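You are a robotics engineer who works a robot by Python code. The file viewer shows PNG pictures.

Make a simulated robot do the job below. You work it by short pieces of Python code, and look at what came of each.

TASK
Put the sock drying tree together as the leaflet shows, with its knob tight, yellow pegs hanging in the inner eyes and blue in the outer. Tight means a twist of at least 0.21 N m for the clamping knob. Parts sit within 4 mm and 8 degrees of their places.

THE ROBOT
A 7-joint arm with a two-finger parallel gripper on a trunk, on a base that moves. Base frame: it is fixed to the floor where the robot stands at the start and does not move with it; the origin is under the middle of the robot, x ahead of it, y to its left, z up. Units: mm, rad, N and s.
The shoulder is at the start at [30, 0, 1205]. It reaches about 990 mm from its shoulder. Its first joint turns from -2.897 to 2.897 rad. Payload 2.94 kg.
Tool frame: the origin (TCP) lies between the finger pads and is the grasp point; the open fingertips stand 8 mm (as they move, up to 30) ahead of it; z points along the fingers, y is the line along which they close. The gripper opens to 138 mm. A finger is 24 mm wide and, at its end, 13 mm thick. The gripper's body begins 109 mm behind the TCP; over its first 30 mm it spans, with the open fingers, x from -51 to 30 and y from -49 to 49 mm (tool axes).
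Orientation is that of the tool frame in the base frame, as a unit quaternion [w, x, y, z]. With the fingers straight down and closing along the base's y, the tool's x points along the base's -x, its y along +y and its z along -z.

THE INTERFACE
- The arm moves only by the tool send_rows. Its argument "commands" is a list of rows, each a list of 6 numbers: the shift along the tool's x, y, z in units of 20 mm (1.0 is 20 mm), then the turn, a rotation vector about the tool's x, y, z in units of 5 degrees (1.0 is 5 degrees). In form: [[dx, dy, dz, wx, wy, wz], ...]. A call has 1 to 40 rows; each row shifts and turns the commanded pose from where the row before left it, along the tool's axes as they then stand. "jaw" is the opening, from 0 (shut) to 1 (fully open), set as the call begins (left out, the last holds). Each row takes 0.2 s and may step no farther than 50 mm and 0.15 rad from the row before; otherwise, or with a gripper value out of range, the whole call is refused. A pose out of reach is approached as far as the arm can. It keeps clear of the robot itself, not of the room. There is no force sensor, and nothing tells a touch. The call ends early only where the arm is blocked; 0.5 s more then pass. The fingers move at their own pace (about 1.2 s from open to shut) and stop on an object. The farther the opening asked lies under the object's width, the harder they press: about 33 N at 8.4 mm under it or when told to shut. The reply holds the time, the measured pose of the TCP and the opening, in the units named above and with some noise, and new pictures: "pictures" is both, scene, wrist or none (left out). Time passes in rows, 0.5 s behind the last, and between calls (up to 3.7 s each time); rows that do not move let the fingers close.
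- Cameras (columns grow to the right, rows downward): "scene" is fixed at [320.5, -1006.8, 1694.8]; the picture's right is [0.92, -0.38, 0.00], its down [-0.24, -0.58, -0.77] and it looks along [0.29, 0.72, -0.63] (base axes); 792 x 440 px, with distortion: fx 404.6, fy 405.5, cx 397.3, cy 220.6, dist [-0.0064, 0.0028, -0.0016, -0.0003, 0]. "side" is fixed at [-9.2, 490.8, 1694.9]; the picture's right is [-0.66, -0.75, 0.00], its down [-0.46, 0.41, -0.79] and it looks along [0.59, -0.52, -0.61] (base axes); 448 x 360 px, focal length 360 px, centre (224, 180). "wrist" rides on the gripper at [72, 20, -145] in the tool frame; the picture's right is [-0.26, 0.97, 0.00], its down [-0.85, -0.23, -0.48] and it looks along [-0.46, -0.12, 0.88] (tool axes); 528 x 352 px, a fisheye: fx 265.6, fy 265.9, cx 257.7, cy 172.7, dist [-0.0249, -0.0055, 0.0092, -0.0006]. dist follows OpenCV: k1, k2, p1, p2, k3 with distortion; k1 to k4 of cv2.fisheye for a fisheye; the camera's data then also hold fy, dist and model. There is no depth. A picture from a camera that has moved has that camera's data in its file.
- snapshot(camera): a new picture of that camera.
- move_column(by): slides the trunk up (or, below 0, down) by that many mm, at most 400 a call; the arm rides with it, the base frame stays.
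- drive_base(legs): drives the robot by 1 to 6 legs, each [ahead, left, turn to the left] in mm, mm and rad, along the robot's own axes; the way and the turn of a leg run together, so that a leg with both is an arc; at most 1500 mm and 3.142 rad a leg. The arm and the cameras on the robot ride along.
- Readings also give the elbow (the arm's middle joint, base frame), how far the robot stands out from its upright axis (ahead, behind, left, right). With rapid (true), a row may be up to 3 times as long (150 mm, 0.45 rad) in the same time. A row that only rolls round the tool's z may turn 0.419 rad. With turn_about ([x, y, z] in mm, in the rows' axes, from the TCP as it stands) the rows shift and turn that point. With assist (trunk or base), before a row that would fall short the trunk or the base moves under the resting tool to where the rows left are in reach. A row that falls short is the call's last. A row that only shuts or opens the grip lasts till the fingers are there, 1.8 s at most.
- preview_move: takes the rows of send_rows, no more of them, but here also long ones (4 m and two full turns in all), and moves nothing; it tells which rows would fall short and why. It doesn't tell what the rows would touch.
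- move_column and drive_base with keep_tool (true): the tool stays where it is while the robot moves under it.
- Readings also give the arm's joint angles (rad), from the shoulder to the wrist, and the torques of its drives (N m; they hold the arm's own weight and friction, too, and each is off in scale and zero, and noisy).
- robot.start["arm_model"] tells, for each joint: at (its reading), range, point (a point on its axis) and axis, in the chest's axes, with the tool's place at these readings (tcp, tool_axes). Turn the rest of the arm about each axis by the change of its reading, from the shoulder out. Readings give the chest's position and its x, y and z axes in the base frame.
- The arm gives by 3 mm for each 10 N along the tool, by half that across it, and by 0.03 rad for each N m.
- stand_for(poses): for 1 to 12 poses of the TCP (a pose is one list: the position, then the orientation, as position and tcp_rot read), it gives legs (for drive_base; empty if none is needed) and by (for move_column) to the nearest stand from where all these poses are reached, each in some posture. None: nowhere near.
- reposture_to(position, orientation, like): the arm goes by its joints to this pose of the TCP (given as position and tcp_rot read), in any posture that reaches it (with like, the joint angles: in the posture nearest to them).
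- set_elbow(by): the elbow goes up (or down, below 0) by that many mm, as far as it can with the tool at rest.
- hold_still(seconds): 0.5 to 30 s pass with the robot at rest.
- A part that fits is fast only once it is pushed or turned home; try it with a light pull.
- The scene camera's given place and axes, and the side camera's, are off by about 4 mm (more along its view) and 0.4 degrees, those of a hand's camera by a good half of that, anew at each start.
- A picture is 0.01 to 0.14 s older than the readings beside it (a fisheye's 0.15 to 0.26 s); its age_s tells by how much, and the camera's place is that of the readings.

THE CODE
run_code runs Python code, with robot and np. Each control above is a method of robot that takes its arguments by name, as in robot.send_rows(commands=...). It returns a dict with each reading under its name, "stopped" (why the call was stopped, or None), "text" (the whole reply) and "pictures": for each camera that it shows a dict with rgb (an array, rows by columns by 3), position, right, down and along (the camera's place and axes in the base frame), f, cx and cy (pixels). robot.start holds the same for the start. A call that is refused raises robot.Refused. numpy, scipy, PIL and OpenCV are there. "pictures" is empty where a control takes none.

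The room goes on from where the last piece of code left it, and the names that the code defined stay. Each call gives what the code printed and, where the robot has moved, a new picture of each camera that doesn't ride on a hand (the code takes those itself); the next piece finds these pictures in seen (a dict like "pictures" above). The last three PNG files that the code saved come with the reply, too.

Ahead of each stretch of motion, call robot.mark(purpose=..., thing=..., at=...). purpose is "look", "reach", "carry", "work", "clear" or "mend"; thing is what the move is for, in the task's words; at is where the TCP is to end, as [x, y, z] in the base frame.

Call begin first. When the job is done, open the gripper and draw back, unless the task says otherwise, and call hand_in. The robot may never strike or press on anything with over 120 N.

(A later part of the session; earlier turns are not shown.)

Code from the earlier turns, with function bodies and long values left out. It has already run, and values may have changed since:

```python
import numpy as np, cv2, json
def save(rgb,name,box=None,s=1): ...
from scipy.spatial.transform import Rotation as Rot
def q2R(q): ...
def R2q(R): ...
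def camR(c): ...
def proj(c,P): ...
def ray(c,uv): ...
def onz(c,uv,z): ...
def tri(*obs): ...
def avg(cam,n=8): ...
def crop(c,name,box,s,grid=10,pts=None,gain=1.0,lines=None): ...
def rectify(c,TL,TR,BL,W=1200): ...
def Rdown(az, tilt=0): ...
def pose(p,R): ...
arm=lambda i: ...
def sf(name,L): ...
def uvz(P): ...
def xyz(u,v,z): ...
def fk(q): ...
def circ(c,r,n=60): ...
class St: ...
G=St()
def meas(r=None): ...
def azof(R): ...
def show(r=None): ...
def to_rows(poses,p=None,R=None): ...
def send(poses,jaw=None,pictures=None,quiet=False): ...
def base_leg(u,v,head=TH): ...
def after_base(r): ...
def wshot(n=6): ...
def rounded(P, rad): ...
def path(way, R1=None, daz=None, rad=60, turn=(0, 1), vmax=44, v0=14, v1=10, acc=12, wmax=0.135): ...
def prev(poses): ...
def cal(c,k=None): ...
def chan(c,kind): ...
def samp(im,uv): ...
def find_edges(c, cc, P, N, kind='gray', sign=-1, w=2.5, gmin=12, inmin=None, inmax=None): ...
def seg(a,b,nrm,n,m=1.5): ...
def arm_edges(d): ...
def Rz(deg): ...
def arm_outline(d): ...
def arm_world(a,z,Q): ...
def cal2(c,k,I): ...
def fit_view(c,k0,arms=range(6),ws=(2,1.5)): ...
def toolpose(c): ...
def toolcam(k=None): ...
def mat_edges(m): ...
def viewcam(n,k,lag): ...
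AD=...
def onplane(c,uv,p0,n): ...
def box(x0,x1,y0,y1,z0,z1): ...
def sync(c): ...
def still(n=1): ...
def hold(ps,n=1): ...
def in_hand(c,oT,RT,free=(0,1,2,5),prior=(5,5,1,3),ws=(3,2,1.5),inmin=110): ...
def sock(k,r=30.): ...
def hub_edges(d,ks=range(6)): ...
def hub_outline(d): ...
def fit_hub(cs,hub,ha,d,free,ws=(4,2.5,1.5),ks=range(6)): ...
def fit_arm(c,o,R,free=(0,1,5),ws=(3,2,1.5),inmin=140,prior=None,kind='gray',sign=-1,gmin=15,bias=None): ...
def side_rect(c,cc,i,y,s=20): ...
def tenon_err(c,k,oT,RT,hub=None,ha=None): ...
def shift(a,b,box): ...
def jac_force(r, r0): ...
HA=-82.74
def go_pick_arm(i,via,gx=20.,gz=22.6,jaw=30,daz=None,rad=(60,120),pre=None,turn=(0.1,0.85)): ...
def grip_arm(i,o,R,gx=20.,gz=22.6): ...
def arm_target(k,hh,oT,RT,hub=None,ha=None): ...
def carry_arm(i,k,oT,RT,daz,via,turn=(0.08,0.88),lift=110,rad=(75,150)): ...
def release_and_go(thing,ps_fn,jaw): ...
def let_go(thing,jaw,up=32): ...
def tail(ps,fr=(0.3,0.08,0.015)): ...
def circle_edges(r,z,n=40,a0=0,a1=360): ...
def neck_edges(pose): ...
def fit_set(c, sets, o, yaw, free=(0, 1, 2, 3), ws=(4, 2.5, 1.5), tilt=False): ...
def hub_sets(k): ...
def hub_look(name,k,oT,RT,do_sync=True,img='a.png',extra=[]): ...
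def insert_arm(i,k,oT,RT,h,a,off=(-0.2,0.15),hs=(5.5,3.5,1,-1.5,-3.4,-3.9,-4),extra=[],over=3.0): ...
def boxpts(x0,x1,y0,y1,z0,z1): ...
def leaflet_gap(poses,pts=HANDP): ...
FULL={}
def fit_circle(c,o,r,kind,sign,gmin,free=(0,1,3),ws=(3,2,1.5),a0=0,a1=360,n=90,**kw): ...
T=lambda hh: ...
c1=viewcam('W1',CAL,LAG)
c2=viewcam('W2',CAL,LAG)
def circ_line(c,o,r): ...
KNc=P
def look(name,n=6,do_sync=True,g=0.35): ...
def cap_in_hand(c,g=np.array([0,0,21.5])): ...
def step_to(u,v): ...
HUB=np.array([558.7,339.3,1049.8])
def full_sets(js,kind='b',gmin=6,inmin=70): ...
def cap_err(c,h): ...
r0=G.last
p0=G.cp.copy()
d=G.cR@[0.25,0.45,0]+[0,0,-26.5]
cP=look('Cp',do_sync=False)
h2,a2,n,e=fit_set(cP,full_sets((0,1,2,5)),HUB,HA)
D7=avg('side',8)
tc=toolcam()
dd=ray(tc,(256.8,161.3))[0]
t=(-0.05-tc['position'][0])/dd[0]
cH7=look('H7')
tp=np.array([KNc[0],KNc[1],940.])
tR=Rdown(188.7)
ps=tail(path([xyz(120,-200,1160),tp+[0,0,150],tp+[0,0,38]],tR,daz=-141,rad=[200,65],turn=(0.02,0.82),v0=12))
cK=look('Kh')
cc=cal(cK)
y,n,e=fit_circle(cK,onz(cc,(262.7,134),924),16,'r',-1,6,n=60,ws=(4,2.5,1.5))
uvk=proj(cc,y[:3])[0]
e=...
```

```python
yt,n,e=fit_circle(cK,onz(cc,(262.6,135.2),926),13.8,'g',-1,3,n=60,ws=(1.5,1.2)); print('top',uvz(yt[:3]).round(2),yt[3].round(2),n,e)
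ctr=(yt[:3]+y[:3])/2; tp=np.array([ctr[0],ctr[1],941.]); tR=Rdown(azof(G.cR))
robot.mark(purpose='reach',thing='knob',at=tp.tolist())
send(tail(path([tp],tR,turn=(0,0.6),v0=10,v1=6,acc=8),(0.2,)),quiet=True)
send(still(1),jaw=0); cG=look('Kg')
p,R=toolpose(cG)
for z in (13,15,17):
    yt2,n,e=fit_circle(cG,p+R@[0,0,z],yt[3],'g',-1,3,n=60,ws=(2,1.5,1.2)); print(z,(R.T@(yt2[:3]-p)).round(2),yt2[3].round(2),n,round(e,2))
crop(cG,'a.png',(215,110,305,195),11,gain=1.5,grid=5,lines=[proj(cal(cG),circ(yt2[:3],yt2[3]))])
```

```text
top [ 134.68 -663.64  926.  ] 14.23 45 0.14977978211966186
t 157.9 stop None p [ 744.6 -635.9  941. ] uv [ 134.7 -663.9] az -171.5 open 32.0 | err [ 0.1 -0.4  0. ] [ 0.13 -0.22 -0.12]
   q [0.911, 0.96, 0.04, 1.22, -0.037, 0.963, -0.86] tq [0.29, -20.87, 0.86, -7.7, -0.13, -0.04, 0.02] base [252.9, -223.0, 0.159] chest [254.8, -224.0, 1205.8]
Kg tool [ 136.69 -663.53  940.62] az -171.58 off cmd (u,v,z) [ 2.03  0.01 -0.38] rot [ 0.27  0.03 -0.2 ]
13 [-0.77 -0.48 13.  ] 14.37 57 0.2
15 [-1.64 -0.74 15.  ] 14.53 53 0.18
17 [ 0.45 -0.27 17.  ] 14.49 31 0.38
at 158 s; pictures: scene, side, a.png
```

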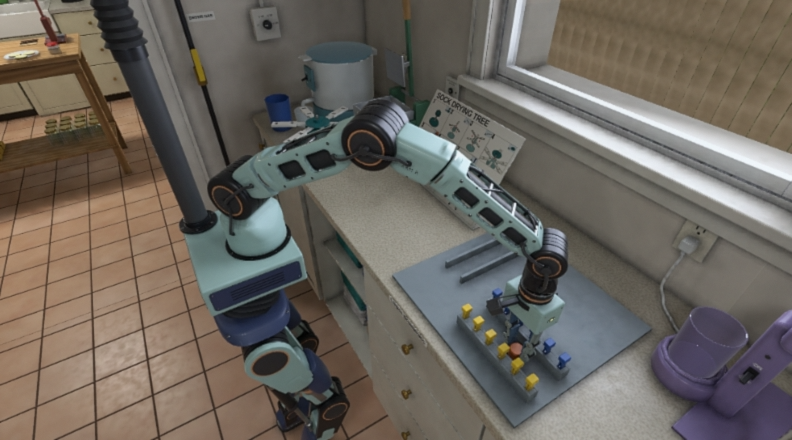

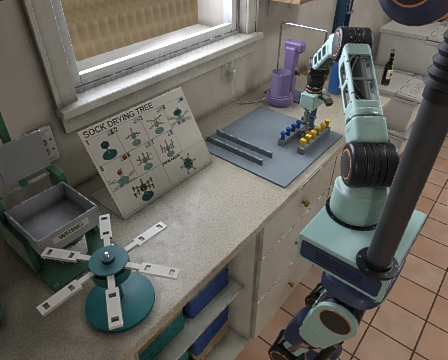

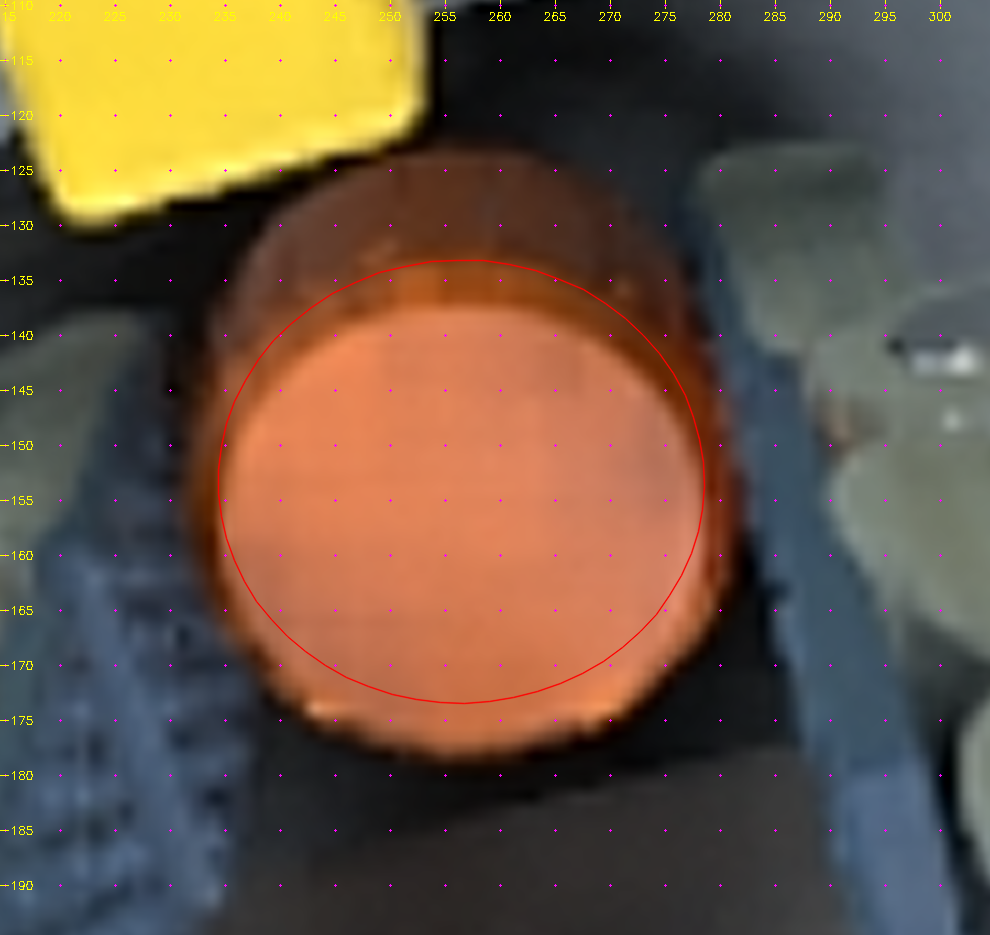

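```python
p,R=toolpose(cG); tc=toolcam(); Lk=[]
for z in (10,11.5,13):
    g=onplane(tc,[(256.3,158.2)],np.array([0,0,z]),np.array([0,0,1.]))[0]
    yt2,n,e=fit_circle(cG,p+R@g,14.1,'g',-1,3,n=60,ws=(1.5,1.2)); kt=R.T@(yt2[:3]-p)
    azc=azof(R)
    yb,nb,eb=fit_circle(cG,p+R@(kt+[0,0,22]),16,'r',-1,3,n=40,a0=azc-40,a1=azc+70,free=(2,),ws=(3,2,1.5))
    ys,ns,es=fit_circle(cG,p+R@(kt+[0,0,2]),16,'or',-1,4,n=24,a0=azc+85,a1=azc+125,free=(3,),ws=(2,1.5)); ys2,ns2,es2=fit_circle(cG,p+R@(kt+[0,0,2]),16,'or',-1,4,n=24,a0=azc-95,a1=azc-55,free=(3,),ws=(2,1.5))
    print(z,kt.round(2),'flat r',yt2[3].round(2),n,'| foot z',(R.T@(yb[:3]-p))[2].round(2),nb,'| drum r',ys[3].round(2),ys2[3].round(2),ns,ns2)
kT=np.array([-0.1,-0.2,11.5])
crop(cG,'a.png',(215,110,305,195),11,gain=1.6,grid=5,lines=[proj(tc,circ(kT,14.2)),proj(tc,circ(kT+[0,0,2],16)),proj(tc,circ(kT+[0,0,22],16))])
```

```text
10 [ 0.6 -0.1 10. ] flat r 14.09 57 | foot z 32.81 39 | drum r 15.64 16.09 24 18
11.5 [-0.08 -0.29 11.5 ] flat r 14.22 56 | foot z 35.0 39 | drum r 15.79 16.24 24 17
13 [-0.75 -0.49 13.  ] flat r 14.35 55 | foot z 37.19 38 | drum r 15.94 16.4 24 17
at 158 s; pictures: a.png
```

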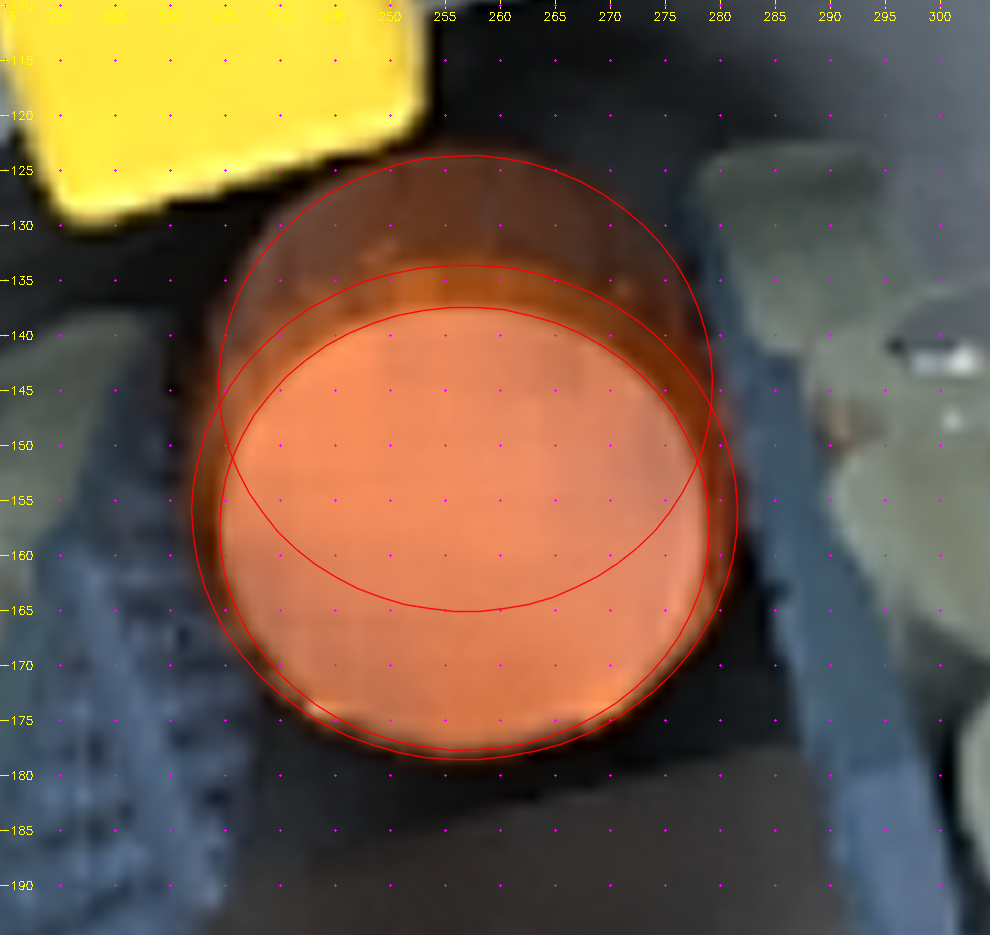

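```python
kT=np.array([-0.1,-0.25,11.5]); KH=23.8
tR=Rdown(61); tp=HUB+[0,0,35+8+KH]-tR@kT
robot.mark(purpose='carry',thing='knob',at=(HUB+[0,0,35+KH]-tR@kT).tolist())
ps=tail(path([G.cp+[0,0,150],xyz(125,-150,1160),tp+[0,0,32],tp],tR,daz=232,rad=[65,200,26],turn=(0.07,0.92),v0=10,v1=6,wmax=0.145)); print(len(ps),leaflet_gap(ps)); prev(ps)
send(ps); cS=look('Ks'); print(G.last['text'].split('elbow')[1][:120])
crop(cS,'a.png',(0,0,528,352),2.4,grid=20)
```

```text
38 238.3
preview: every row is in reach
t 165.8 stop None p [ 557.5  340.1 1125.7] uv [ 97.4 329.2] az 60.7 open 32.0 | err [-1.5  0.8 -2.4] [ 0.04  0.16 -0.33]
   q [-0.545, 0.92, 0.918, 1.031, -0.688, 1.466, -2.747] tq [0.54, -19.29, 5.32, -7.15, -0.1, -0.05, -0.03] base [252.9, -223.0, 0.159] chest [254.9, -223.9, 1205.2]
Ks tool [  97.17  329.94 1125.24] az 60.73 off cmd (u,v,z) [-1.56  1.83 -2.86] rot [ 0.03 -0.04 -0.27]
: [495.6, -7.3, 1409.5]
joints allow a turn about the tool's z of: [6.283, -0.349]
trunk travel left (down, up): [-426.0
at 166 s; pictures: scene, side, a.png
```

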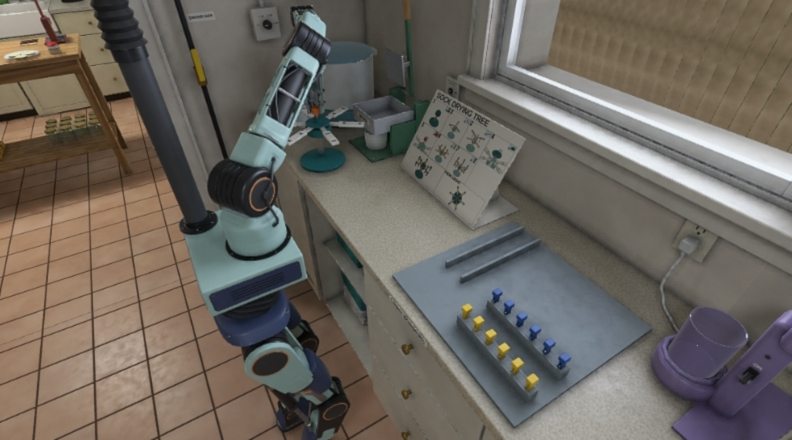

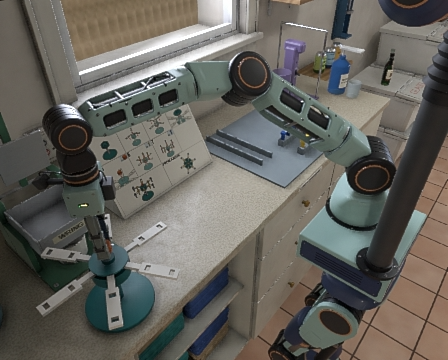

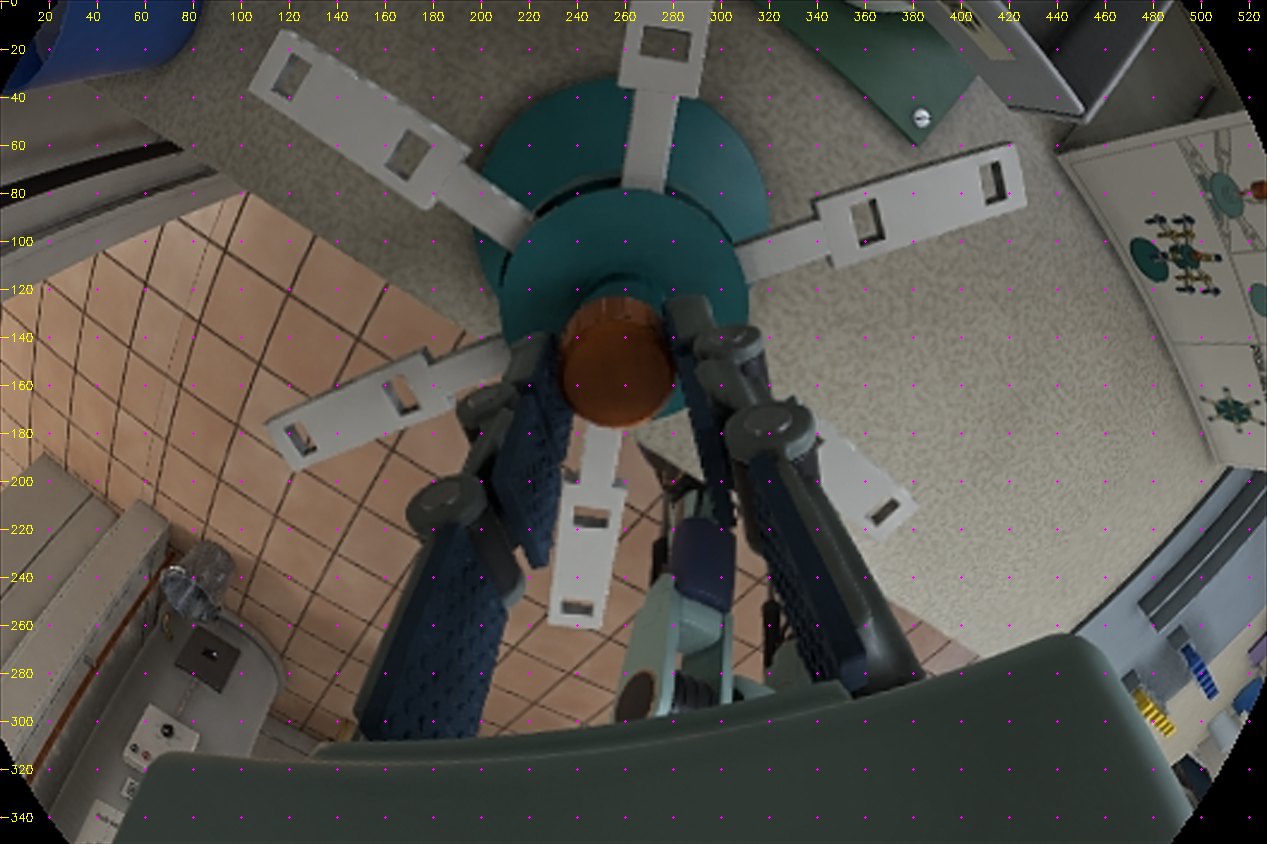

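```python
h7,a7,n,e=fit_set(cH7,full_sets((0,1,2,4,5),inmin=60),HUB,HA); print('H7',h7.round(2),a7,n,e)
p7,R7=toolpose(cH7); cc7=cal(cH7)
print('stud top in H7',(R7.T@(onz(cc7,(256.4,132.4),h7[2]+35)-h7)).round(2))
y7,n,e=fit_circle(cH7,h7+[0,0,10.5],43.4,'gray',0,2,free=(0,1,3),inmax=95); print('disc in H7',(R7.T@(y7[:3]-h7)).round(2),y7[3].round(2),n,e)
def knob_err(c,h): p,R=toolpose(c); return (R.T@(p+R@(kT+[0,0,KH])-h)).round(2)
for js in ((0,1,2,3,4,5),(1,4),(2,5),(1,3,5)):
    h,a,n,e=fit_set(cS,full_sets(js,inmin=55,gmin=5),HUB,HA); print(js,h.round(2),round(a,2),n,round(e,2),'knob-hub',knob_err(cS,h))
h,a,n,e=fit_set(cS,full_sets(range(6),inmin=55,gmin=5),HUB,HA); p,R=toolpose(cS)
y,n,e=fit_circle(cS,h+[0,0,10.5],y7[3],'gray',0,2,free=(0,1),inmax=70); print('disc',(R.T@(y[:3]-h)).round(2),n,e, 'H7 disc in these axes',(R.T@(y7[:3]-h7)).round(2))
cc=cal(cS)
crop(cS,'a.png',(90,0,440,275),3.4,gain=1.6,lines=[proj(cc,h+(FULL[j][0]+q@FULL[j][1].T)@Rz(a).T) for j in range(6) for q in arm_outline(AD)]+[proj(cc,circ(y[:3],y[3])),proj(tc,circ(kT,14.2)),proj(tc,circ(kT+[0,0,KH-0.3],16))])
crop(cH7,'b.png',(235,105,280,150),16,gain=1.5,grid=5,pts=proj(cc7,[h7+[0,0,35],h7+[0,0,21]]))
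```

```text
H7 [ 560.4   339.67 1053.38] -82.66485618637653 [100, 78, 97, 113, 96] 0.2826881893330899
stud top in H7 [  0.55   0.11 -35.  ]
disc in H7 [  0.39   0.27 -10.5 ] 43.27 78 0.2409397444462662
(0, 1, 2, 3, 4, 5) [ 558.61  340.21 1049.9 ] -82.76 [72, 138, 70, 123, 127, 135] 0.25 knob-hub [ -0.21  -1.81 -40.04]
(1, 4) [ 558.86  339.89 1049.15] -82.78 [138, 127] 0.15 knob-hub [ -0.05  -2.18 -40.79]
(2, 5) [ 558.68  340.16 1049.1 ] -82.76 [70, 132] 0.19 knob-hub [ -0.2   -1.89 -40.85]
(1, 3, 5) [ 558.51  340.34 1050.36] -82.7 [138, 116, 135] 0.25 knob-hub [ -0.28  -1.66 -39.58]
disc [ -0.44   0.47 -10.5 ] 73 0.2624440255255924 H7 disc in these axes [ -0.29   0.41 -10.5 ]
at 166 s; pictures: a.png, b.png
```

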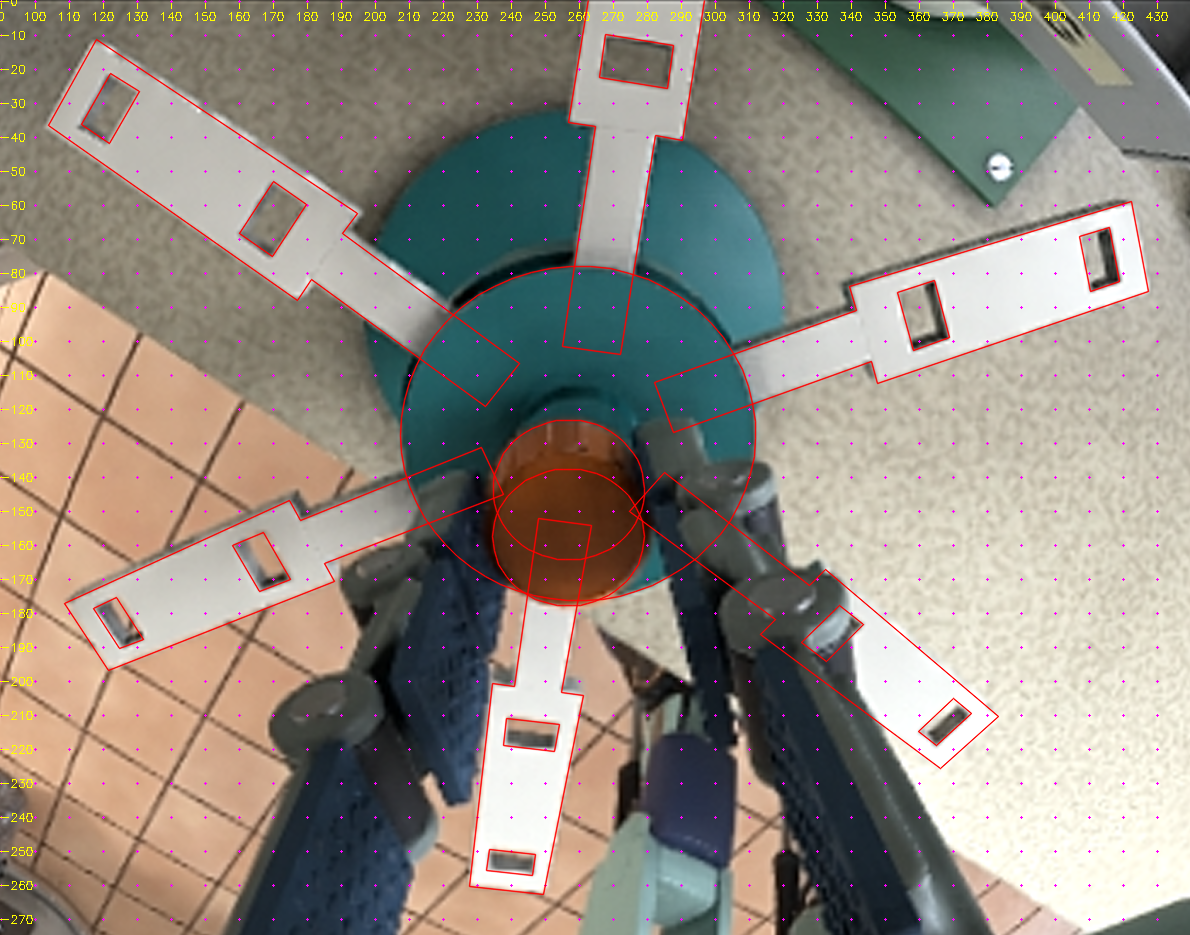

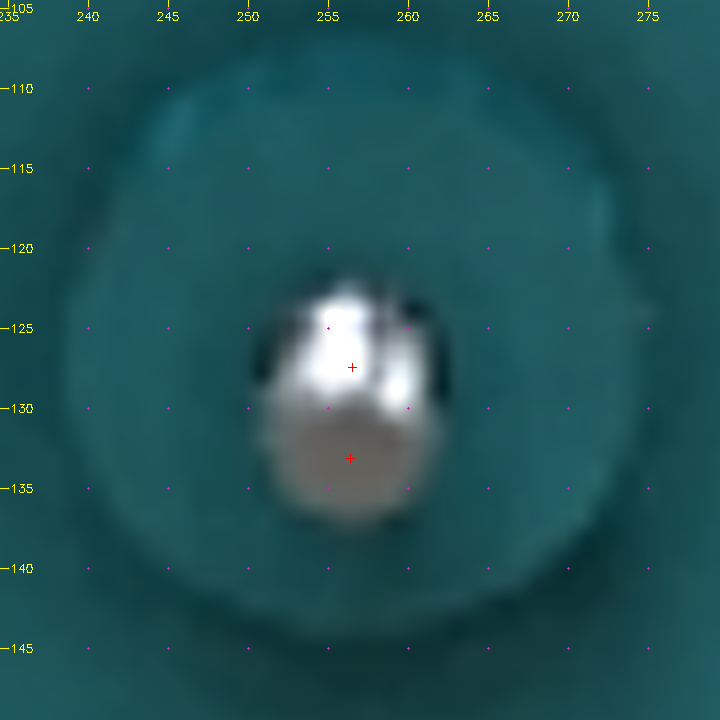

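```python
p,R=toolpose(cS); d=h-(p+R@(kT+[0,0,KH])); r0=G.last; p0=G.cp.copy(); print(d.round(2))
KZ0=(p0+d)[2]   # commanded TCP height at which the knob's underside would be level with the hub's top
robot.mark(purpose='work',thing='knob onto the stud',at=(p0+d+[0,0,31]).tolist())
send([(p0+d+[0,0,z],G.cR) for z in (39,37,34.5,32.3,31,30.6,30.5)]); print('force',jac_force(G.last,r0))
def knob_look(name,img='a.png'):
    c=look(name,do_sync=False); h2,a2,n,e=fit_set(c,full_sets(range(6),inmin=55,gmin=5),HUB,HA); print('hub',h2.round(2),round(a2,2),n,round(e,2),'knob-hub',knob_err(c,h2))
    cc=cal(c); crop(c,img,(170,40,350,230),5,gain=1.6,lines=[proj(cc,h2+(FULL[j][0]+q@FULL[j][1].T)@Rz(a2).T) for j in range(6) for q in arm_outline(AD)]+[proj(tc,circ(kT,14.2)),proj(tc,circ(kT+[0,0,KH-0.3],16))])
    return c,h2,a2
c,h2,a2=knob_look('Km')
```

```text
[  1.7   -0.68 -40.04]
t 167.2 stop None p [ 559.4  338.1 1116.8] uv [ 99.  326.9] az 60.7 open 32.0 | err [ 0.5 -2.1  1.1] [ 0.03  0.17 -0.23]
   q [-0.539, 0.925, 0.915, 1.047, -0.689, 1.449, -2.745] tq [0.24, -18.35, 4.68, -6.69, -0.15, -0.09, 0.04] base [252.9, -223.0, 0.159] chest [254.7, -224.1, 1205.2]
force [-0.  -0.2  1.9]
Km tool [  98.39  329.35 1118.38] az 60.72 off cmd (u,v,z) [-0.37  0.35  2.68] rot [-0.02 -0.02 -0.18]
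hub [ 558.07  340.27 1051.79] -82.77 [69, 138, 70, 122, 129, 137] 0.3 knob-hub [ 2.400e-01  2.000e-02 -3.129e+01]
at 167 s; pictures: scene, side, a.png
```

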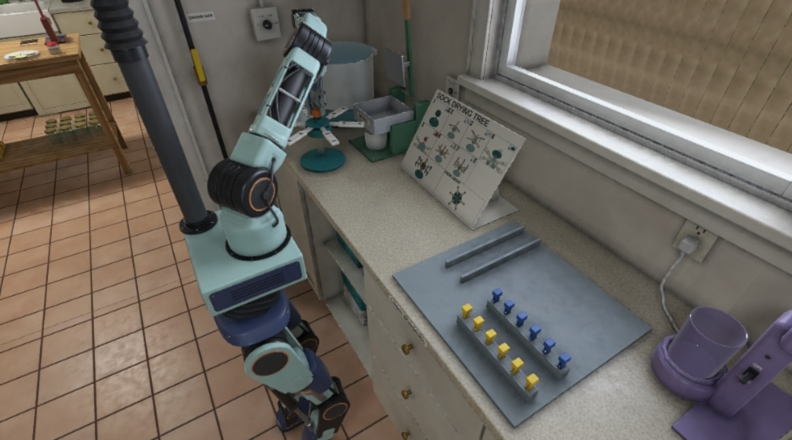

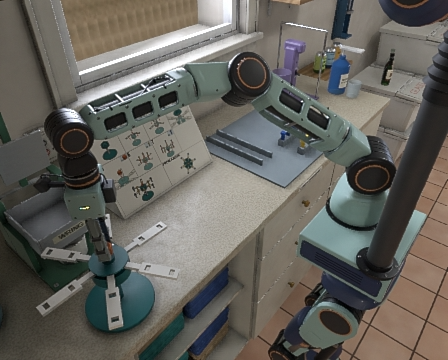

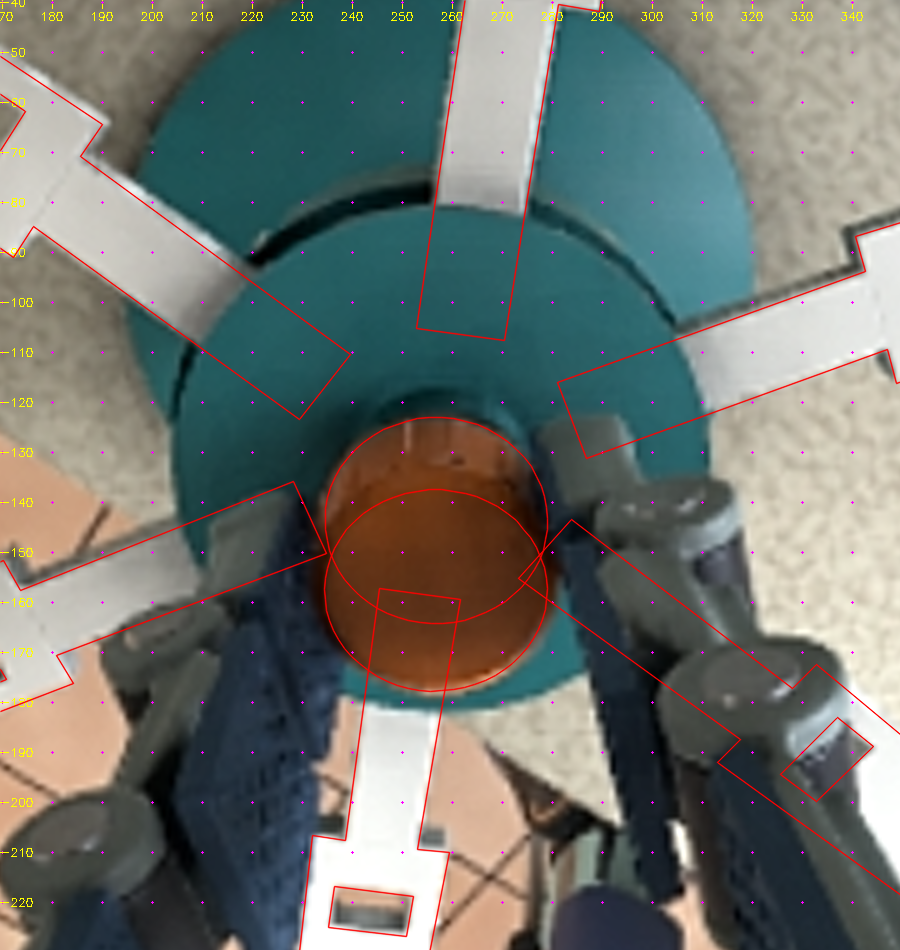

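```python
AX=G.cp+G.cR@[kT[0],kT[1],0]; AX[2]=0
def twist(deg,dz,step=17.,pre=[]):
    # clockwise turn (seen from above) about the knob's axis with a feed of dz
    n=int(np.ceil(abs(deg)/step))+1; w=np.ones(n); w[0]=w[-1]=0.5; f=np.cumsum(w)/w.sum(); out=[]
    for x in f:
        R=G.cR@Rot.from_euler('z',deg*x,degrees=True).as_matrix(); p=G.cp+G.cR@[kT[0],kT[1],0]-R@[kT[0],kT[1],0]+[0,0,-dz*x]; out.append((p,R))
    return out
robot.mark(purpose='work',thing='knob: screw it on',at=(G.cp+[0,0,-9]).tolist())
ps=tail(twist(120,3.0),(0.15,))
try:
    send(ps)
except robot.Refused as e:
    print('refused',e); ps=tail(twist(120,3.0,8.3),(0.15,)); send(ps)
print('force',jac_force(G.last,r0))
c,h2,a2=knob_look('K1')
```

```text
t 169.4 stop None p [ 558.6  337.2 1114. ] uv [ 98.1 326.1] az -58.8 open 32.0 | err [ 0.2 -2.8  1.3] [-0.07 -0.09  0.27]
   q [-0.686, 0.824, 0.55, 1.059, -0.405, 1.356, -0.791] tq [0.18, -20.24, 2.89, -7.94, -0.13, -0.01, 0.02] base [252.9, -223.0, 0.159] chest [254.8, -223.9, 1206.1]
force [-1.6  0.2 -1. ]
K1 tool [  98.37  327.82 1114.06] az -58.81 off cmd (u,v,z) [ 0.07 -1.08  1.36] rot [-0.14  0.07  0.29]
hub [ 558.94  339.5  1051.26] -83.61 [20, 43, 47, 38, 54, 74] 0.43 knob-hub [  0.34   0.42 -27.49]
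at 169 s; pictures: scene, side, a.png
```

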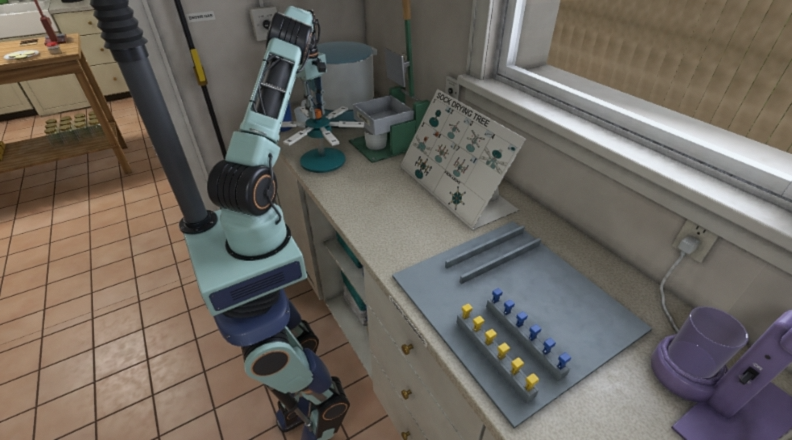

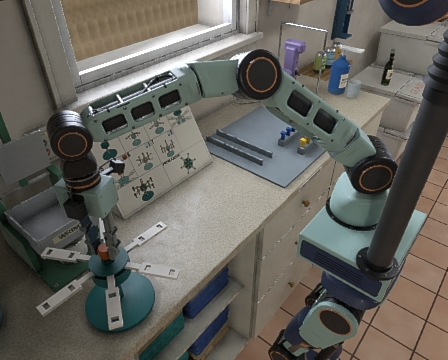

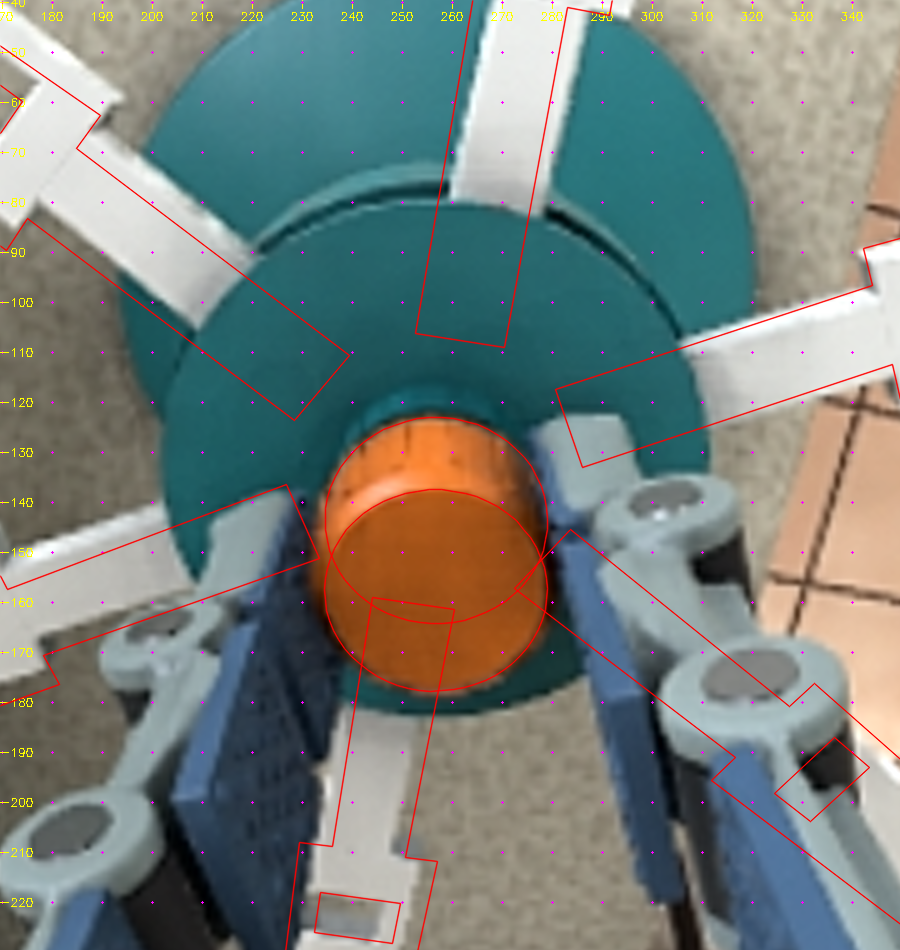

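```python
def fit_tree(c,js=range(6),yaws=(0,-2,-4,2)):
    best=None
    for dy in yaws:
        r=fit_set(c,full_sets(js,inmin=50,gmin=5),HUB,HA+dy)
        if best is None or sum(r[2])/(0.1+r[3])>sum(best[2])/(0.1+best[3]): best=r
    return best
h2,a2,n,e=fit_tree(c); print(h2.round(2),a2,n,e,knob_err(c,h2))
D8=avg('side',10)
ARMBOX={'arm3 tip':(32,290,62,320),'arm5 tip':(155,260,185,285),'arm4 tip':(103,305,128,334),'arm0 tip':(148,217,172,237)}
def tree_moved(Da,Db): print({k:shift(Da,Db,b)[0].tolist() for k,b in ARMBOX.items()})
tree_moved(D7,D8)
crop(D8,'b.png',(25,200,190,340),6,gain=1.2,grid=10)
```

```text
[ 559.11  338.94 1050.92] -85.73410031028533 [70, 100, 97, 99, 66, 96] 0.226839060443946 [ -0.23   0.28 -27.84]
{'arm3 tip': [0.25, 0.5099999904632568], 'arm5 tip': [0.14000000059604645, 0.36000001430511475], 'arm4 tip': [0.23000000417232513, 0.6000000238418579], 'arm0 tip': [0.10999999940395355, 0.5699999928474426]}
at 169 s; pictures: b.png
```

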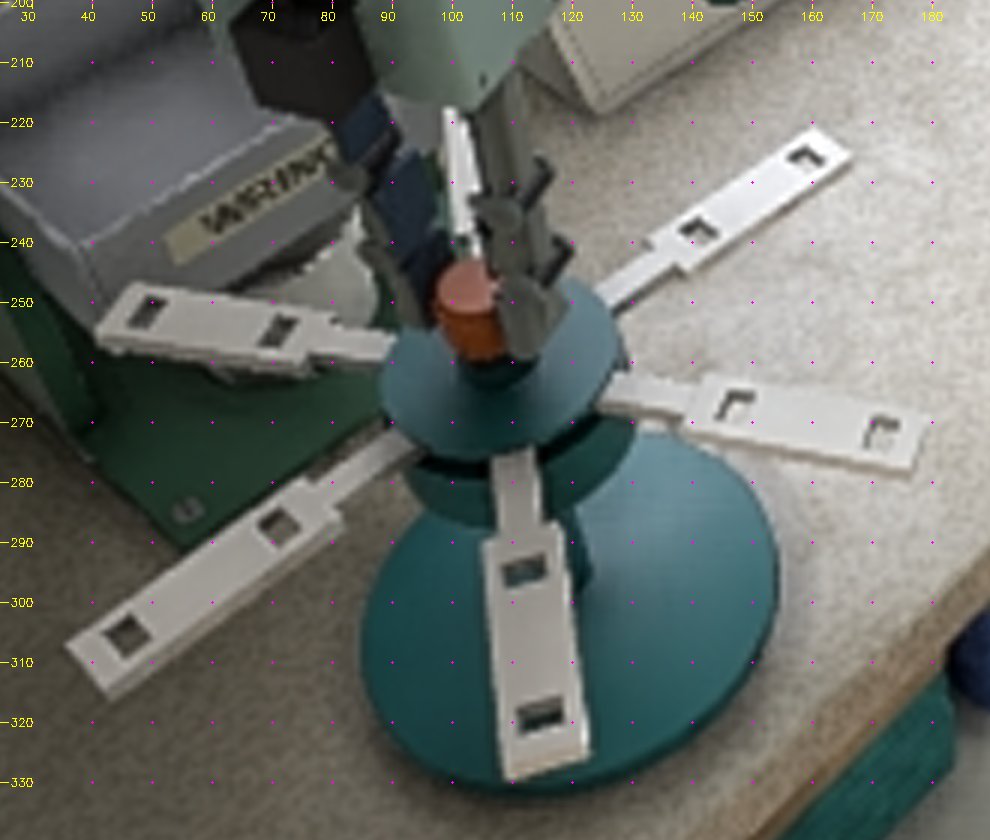

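```python
def knob_look(name,img='a.png'):
    c=look(name,do_sync=False); h2,a2,n,e=fit_tree(c); print('hub',h2.round(2),round(a2,2),n,round(e,2),'knob-hub',knob_err(c,h2),'cmd height',round(G.cp[2]-KZ0,2))
    cc=cal(c); crop(c,img,(170,40,350,230),5,gain=1.6,lines=[proj(cc,h2+(FULL[j][0]+q@FULL[j][1].T)@Rz(a2).T) for j in range(6) for q in arm_outline(AD)]+[proj(tc,circ(kT,14.2)),proj(tc,circ(kT+[0,0,KH-0.3],16))])
    return c,h2,a2
rK1=G.last
send(tail(twist(90,4.0),(0.3,0.05))); print('force',jac_force(G.last,r0),jac_force(G.last,rK1))
c,h2,a2=knob_look('K2'); print(G.last['text'].split('elbow')[1][:90])
D9=avg('side',8); tree_moved(D8,D9)
```

```text
t 171.4 stop None p [ 558.3  338.9 1110.3] uv [ 98.  327.8] az -148.9 open 32.0 | err [-0.1 -1.5  1.6] [-0.23 -0.05  0.17]
   q [-0.841, 0.785, 0.23, 1.059, -0.171, 1.318, 0.66] tq [0.0, -18.71, 1.61, -7.69, -0.03, -0.04, 0.09] base [252.9, -223.0, 0.159] chest [254.7, -224.1, 1206.1]
force [-2.5 -0.3  1.2] [-1.  -0.6  2.5]
K2 tool [  99.74  328.78 1110.03] az -148.80 off cmd (u,v,z) [ 1.43 -0.5   1.34] rot [-0.21 -0.07  0.3 ]
hub [ 559.38  339.4  1051.3 ] -84.15 [137, 56, 130, 102, 71, 69] 0.28 knob-hub [ -0.83  -0.15 -23.44] cmd height 23.5
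: [428.7, 20.7, 1437.2]
joints allow a turn about the tool's z of: [2.618, -4.014]
trunk t
{'arm3 tip': [0.019999999552965164, -0.15000000596046448], 'arm5 tip': [-0.09000000357627869, 0.03999999910593033], 'arm4 tip': [-0.15000000596046448, 0.019999999552965164], 'arm0 tip': [0.1899999976158142, -0.0]}
at 171 s; pictures: scene, side, a.png
```

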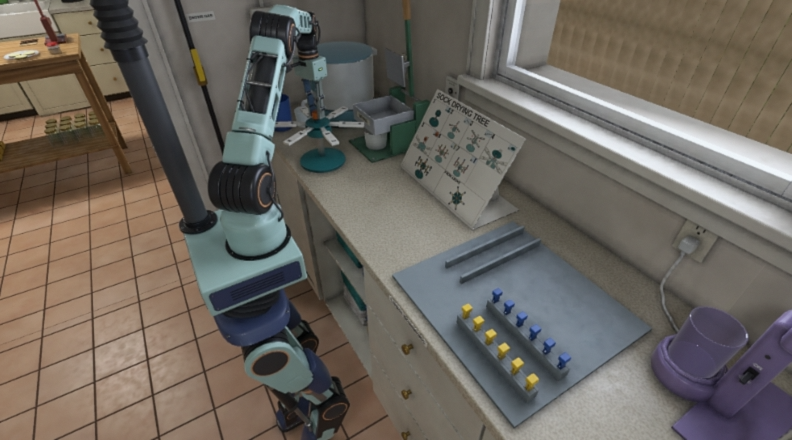

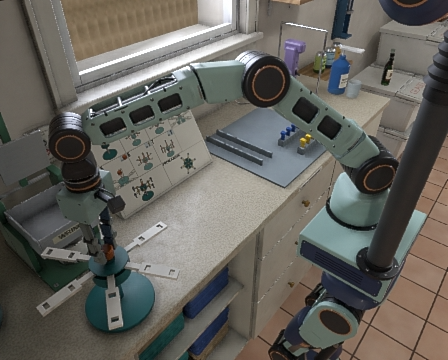

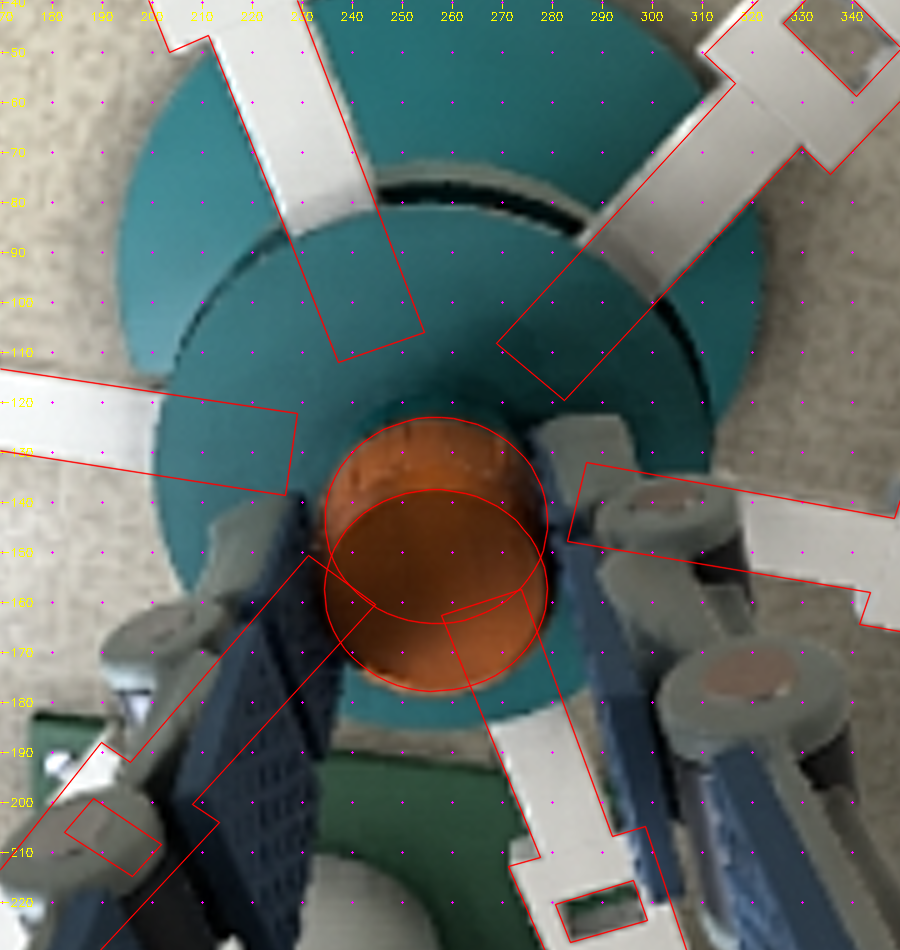

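```python
rK2=G.last; p0=G.cp.copy()
send([(p0+[0,0,-d],G.cR) for d in (2.5,4.5,5.3,5.5)]); print('force',jac_force(G.last,rK2))
c,h2,a2=knob_look('K3')
```

```text
t 172.2 stop None p [ 558.3  338.9 1110.3] uv [ 98.  327.8] az -148.9 open 32.0 | err [-0.1 -1.5  7.1] [-0.09 -0.13  0.17]
   q [-0.843, 0.785, 0.23, 1.059, -0.171, 1.314, 0.66] tq [0.25, -13.42, 1.19, -4.52, -0.09, -0.16, 0.02] base [252.9, -223.0, 0.159] chest [253.0, -225.2, 1207.2]
force [-0.1  0.2  8.7]
K3 tool [  98.87  326.11 1108.37] az -148.94 off cmd (u,v,z) [ 0.56 -3.16  5.17] rot [-0.09 -0.07  0.16]
hub [ 558.9   336.79 1049.65] -83.09 [137, 43, 127, 111, 70, 64] 0.26 knob-hub [ -0.83  -0.17 -23.42] cmd height 18.0
at 172 s; pictures: scene, side, a.png
```

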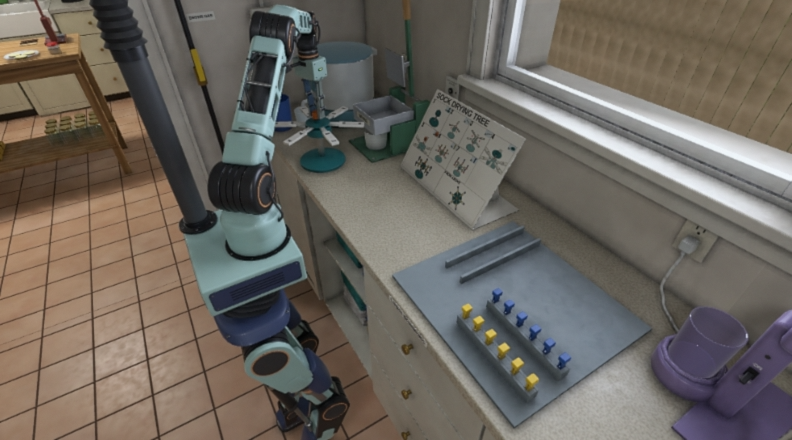

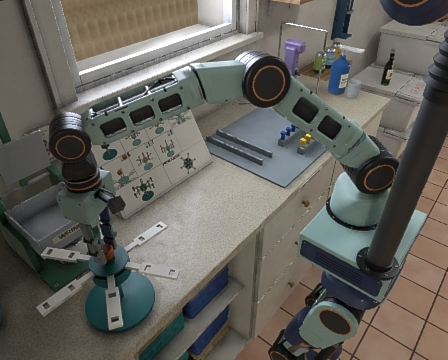

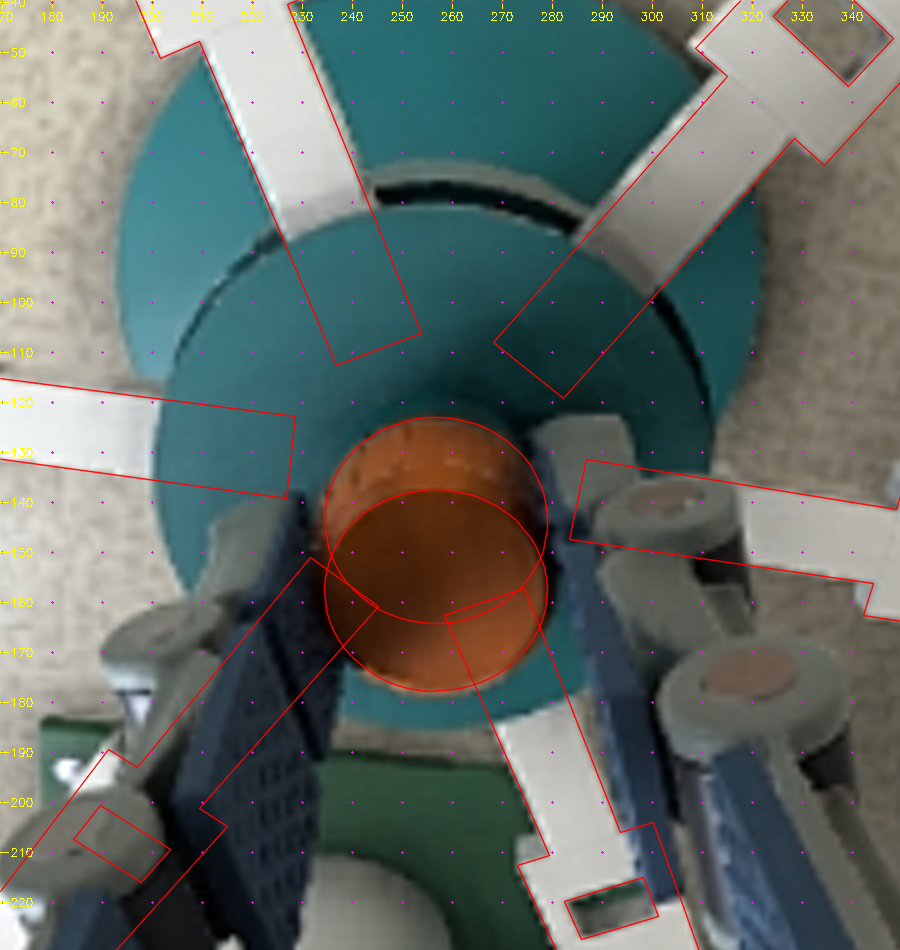

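```python
def kstep(name,deg,dz,step=14):
    send(tail(twist(deg,dz,step),(0.3,0.05))); print('force',jac_force(G.last,rK2),'t7',G.last['joint torques'][6])
    c,h2,a2=knob_look(name); D=avg('side',8); tree_moved(D9,D); return h2,a2
h2,a2=kstep('K4',55,0.3)
```

```text
t 173.8 stop None p [ 558.4  338.4 1110.1] uv [ 98.  327.3] az 156.2 open 32.0 | err [-0.2 -2.1  7.2] [-0.28 -0.16  0.31]
   q [-0.942, 0.777, 0.033, 1.058, -0.028, 1.309, 1.545] tq [-0.07, -14.43, 0.39, -5.44, -0.01, -0.78, 0.07] base [252.9, -223.0, 0.159] chest [252.8, -225.4, 1207.1]
force [-1.4 -1.2  7.4] t7 0.07
K4 tool [  99.8   328.05 1110.42] az 156.20 off cmd (u,v,z) [ 1.25 -1.29  7.52] rot [-0.07 -0.16  0.3 ]
hub [ 559.56  339.59 1051.92] -83.67 [82, 136, 126, 115, 68, 137] 0.26 knob-hub [ -0.8   -0.24 -23.2 ] cmd height 17.7
{'arm3 tip': [-0.029999999329447746, -0.05000000074505806], 'arm5 tip': [-0.009999999776482582, -0.009999999776482582], 'arm4 tip': [-0.03999999910593033, 0.05999999865889549], 'arm0 tip': [-0.029999999329447746, -0.0]}
at 174 s; pictures: scene, side, a.png
```

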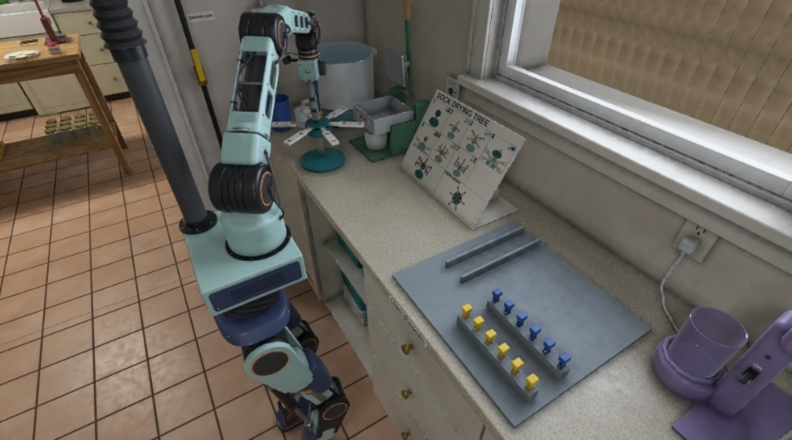

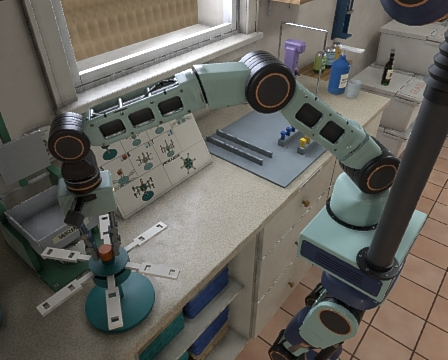

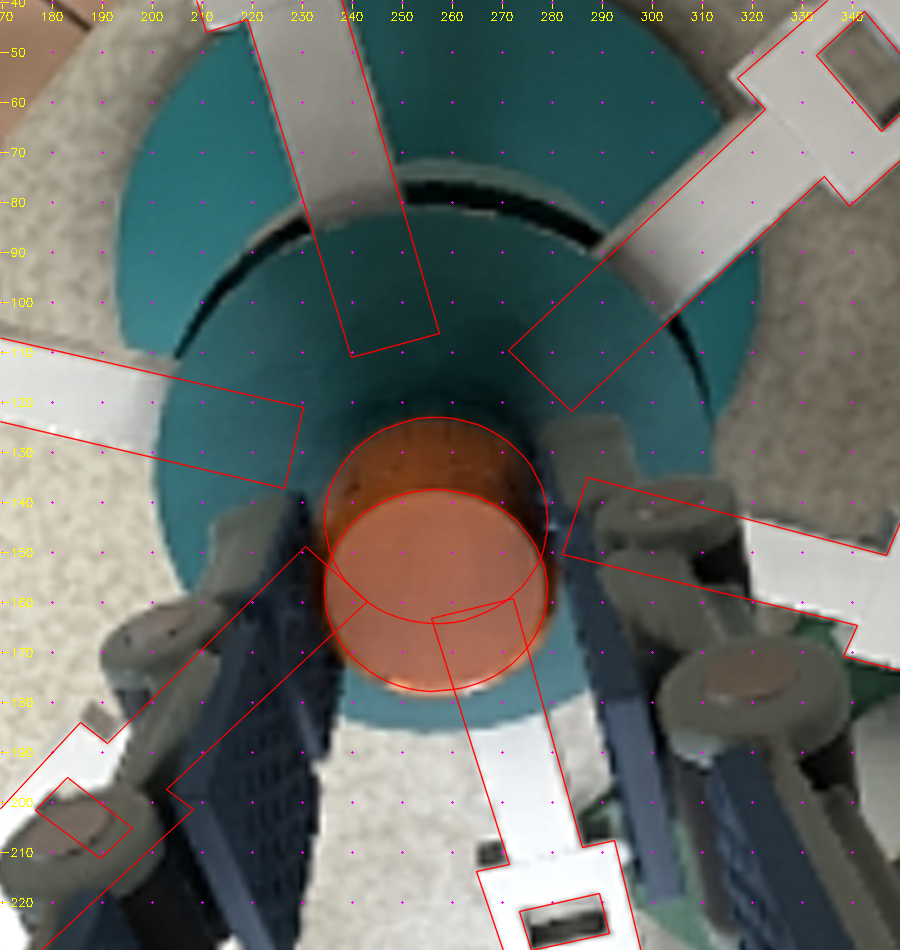

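```python
print(G.last['text'].split('elbow')[1][:90])
h2,a2=kstep('K5',80,0.0,step=17)
print(G.last['text'].split('elbow')[1][:90])
D=avg('side',10); S=avg('scene',10)
save(np.hstack([crop(D,None,(85,230,130,280),12,gain=1.4,grid=5),crop(S,None,(300,90,340,140),12,gain=1.8,grid=5)]),'b.png')
```

```text
: [407.8, 28.5, 1437.3]
joints allow a turn about the tool's z of: [1.571, -4.887]
trunk t
t 175.5 stop None p [ 557.9  338.3 1108.5] uv [ 97.5 327.3] az 76.2 open 32.0 | err [-1.  -1.9  5.6] [-0.08  0.1   0.29]
   q [-1.087, 0.785, -0.248, 1.065, 0.182, 1.312, 2.827] tq [0.81, -14.33, -0.33, -5.39, 0.13, -0.86, 0.03] base [252.9, -223.0, 0.159] chest [252.8, -225.5, 1207.1]
force [-3.  -0.7  7.4] t7 0.03
K5 tool [  97.88  328.48 1109.41] az 76.24 off cmd (u,v,z) [-0.88 -0.6   6.51] rot [ 0.02 -0.07  0.34]
hub [ 558.32  340.37 1051.34] -85.14 [36, 140, 68, 77, 117, 52] 0.31 knob-hub [ -0.95  -0.21 -22.77] cmd height 17.7
{'arm3 tip': [-0.03999999910593033, -0.09000000357627869], 'arm5 tip': [-0.009999999776482582, -0.0], 'arm4 tip': [0.0, 0.029999999329447746], 'arm0 tip': [-0.029999999329447746, 0.029999999329447746]}
: [382.9, 40.7, 1437.6]
joints allow a turn about the tool's z of: [0.175, -6.283]
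trunk t
at 176 s; pictures: scene, side, a.png, b.png
```

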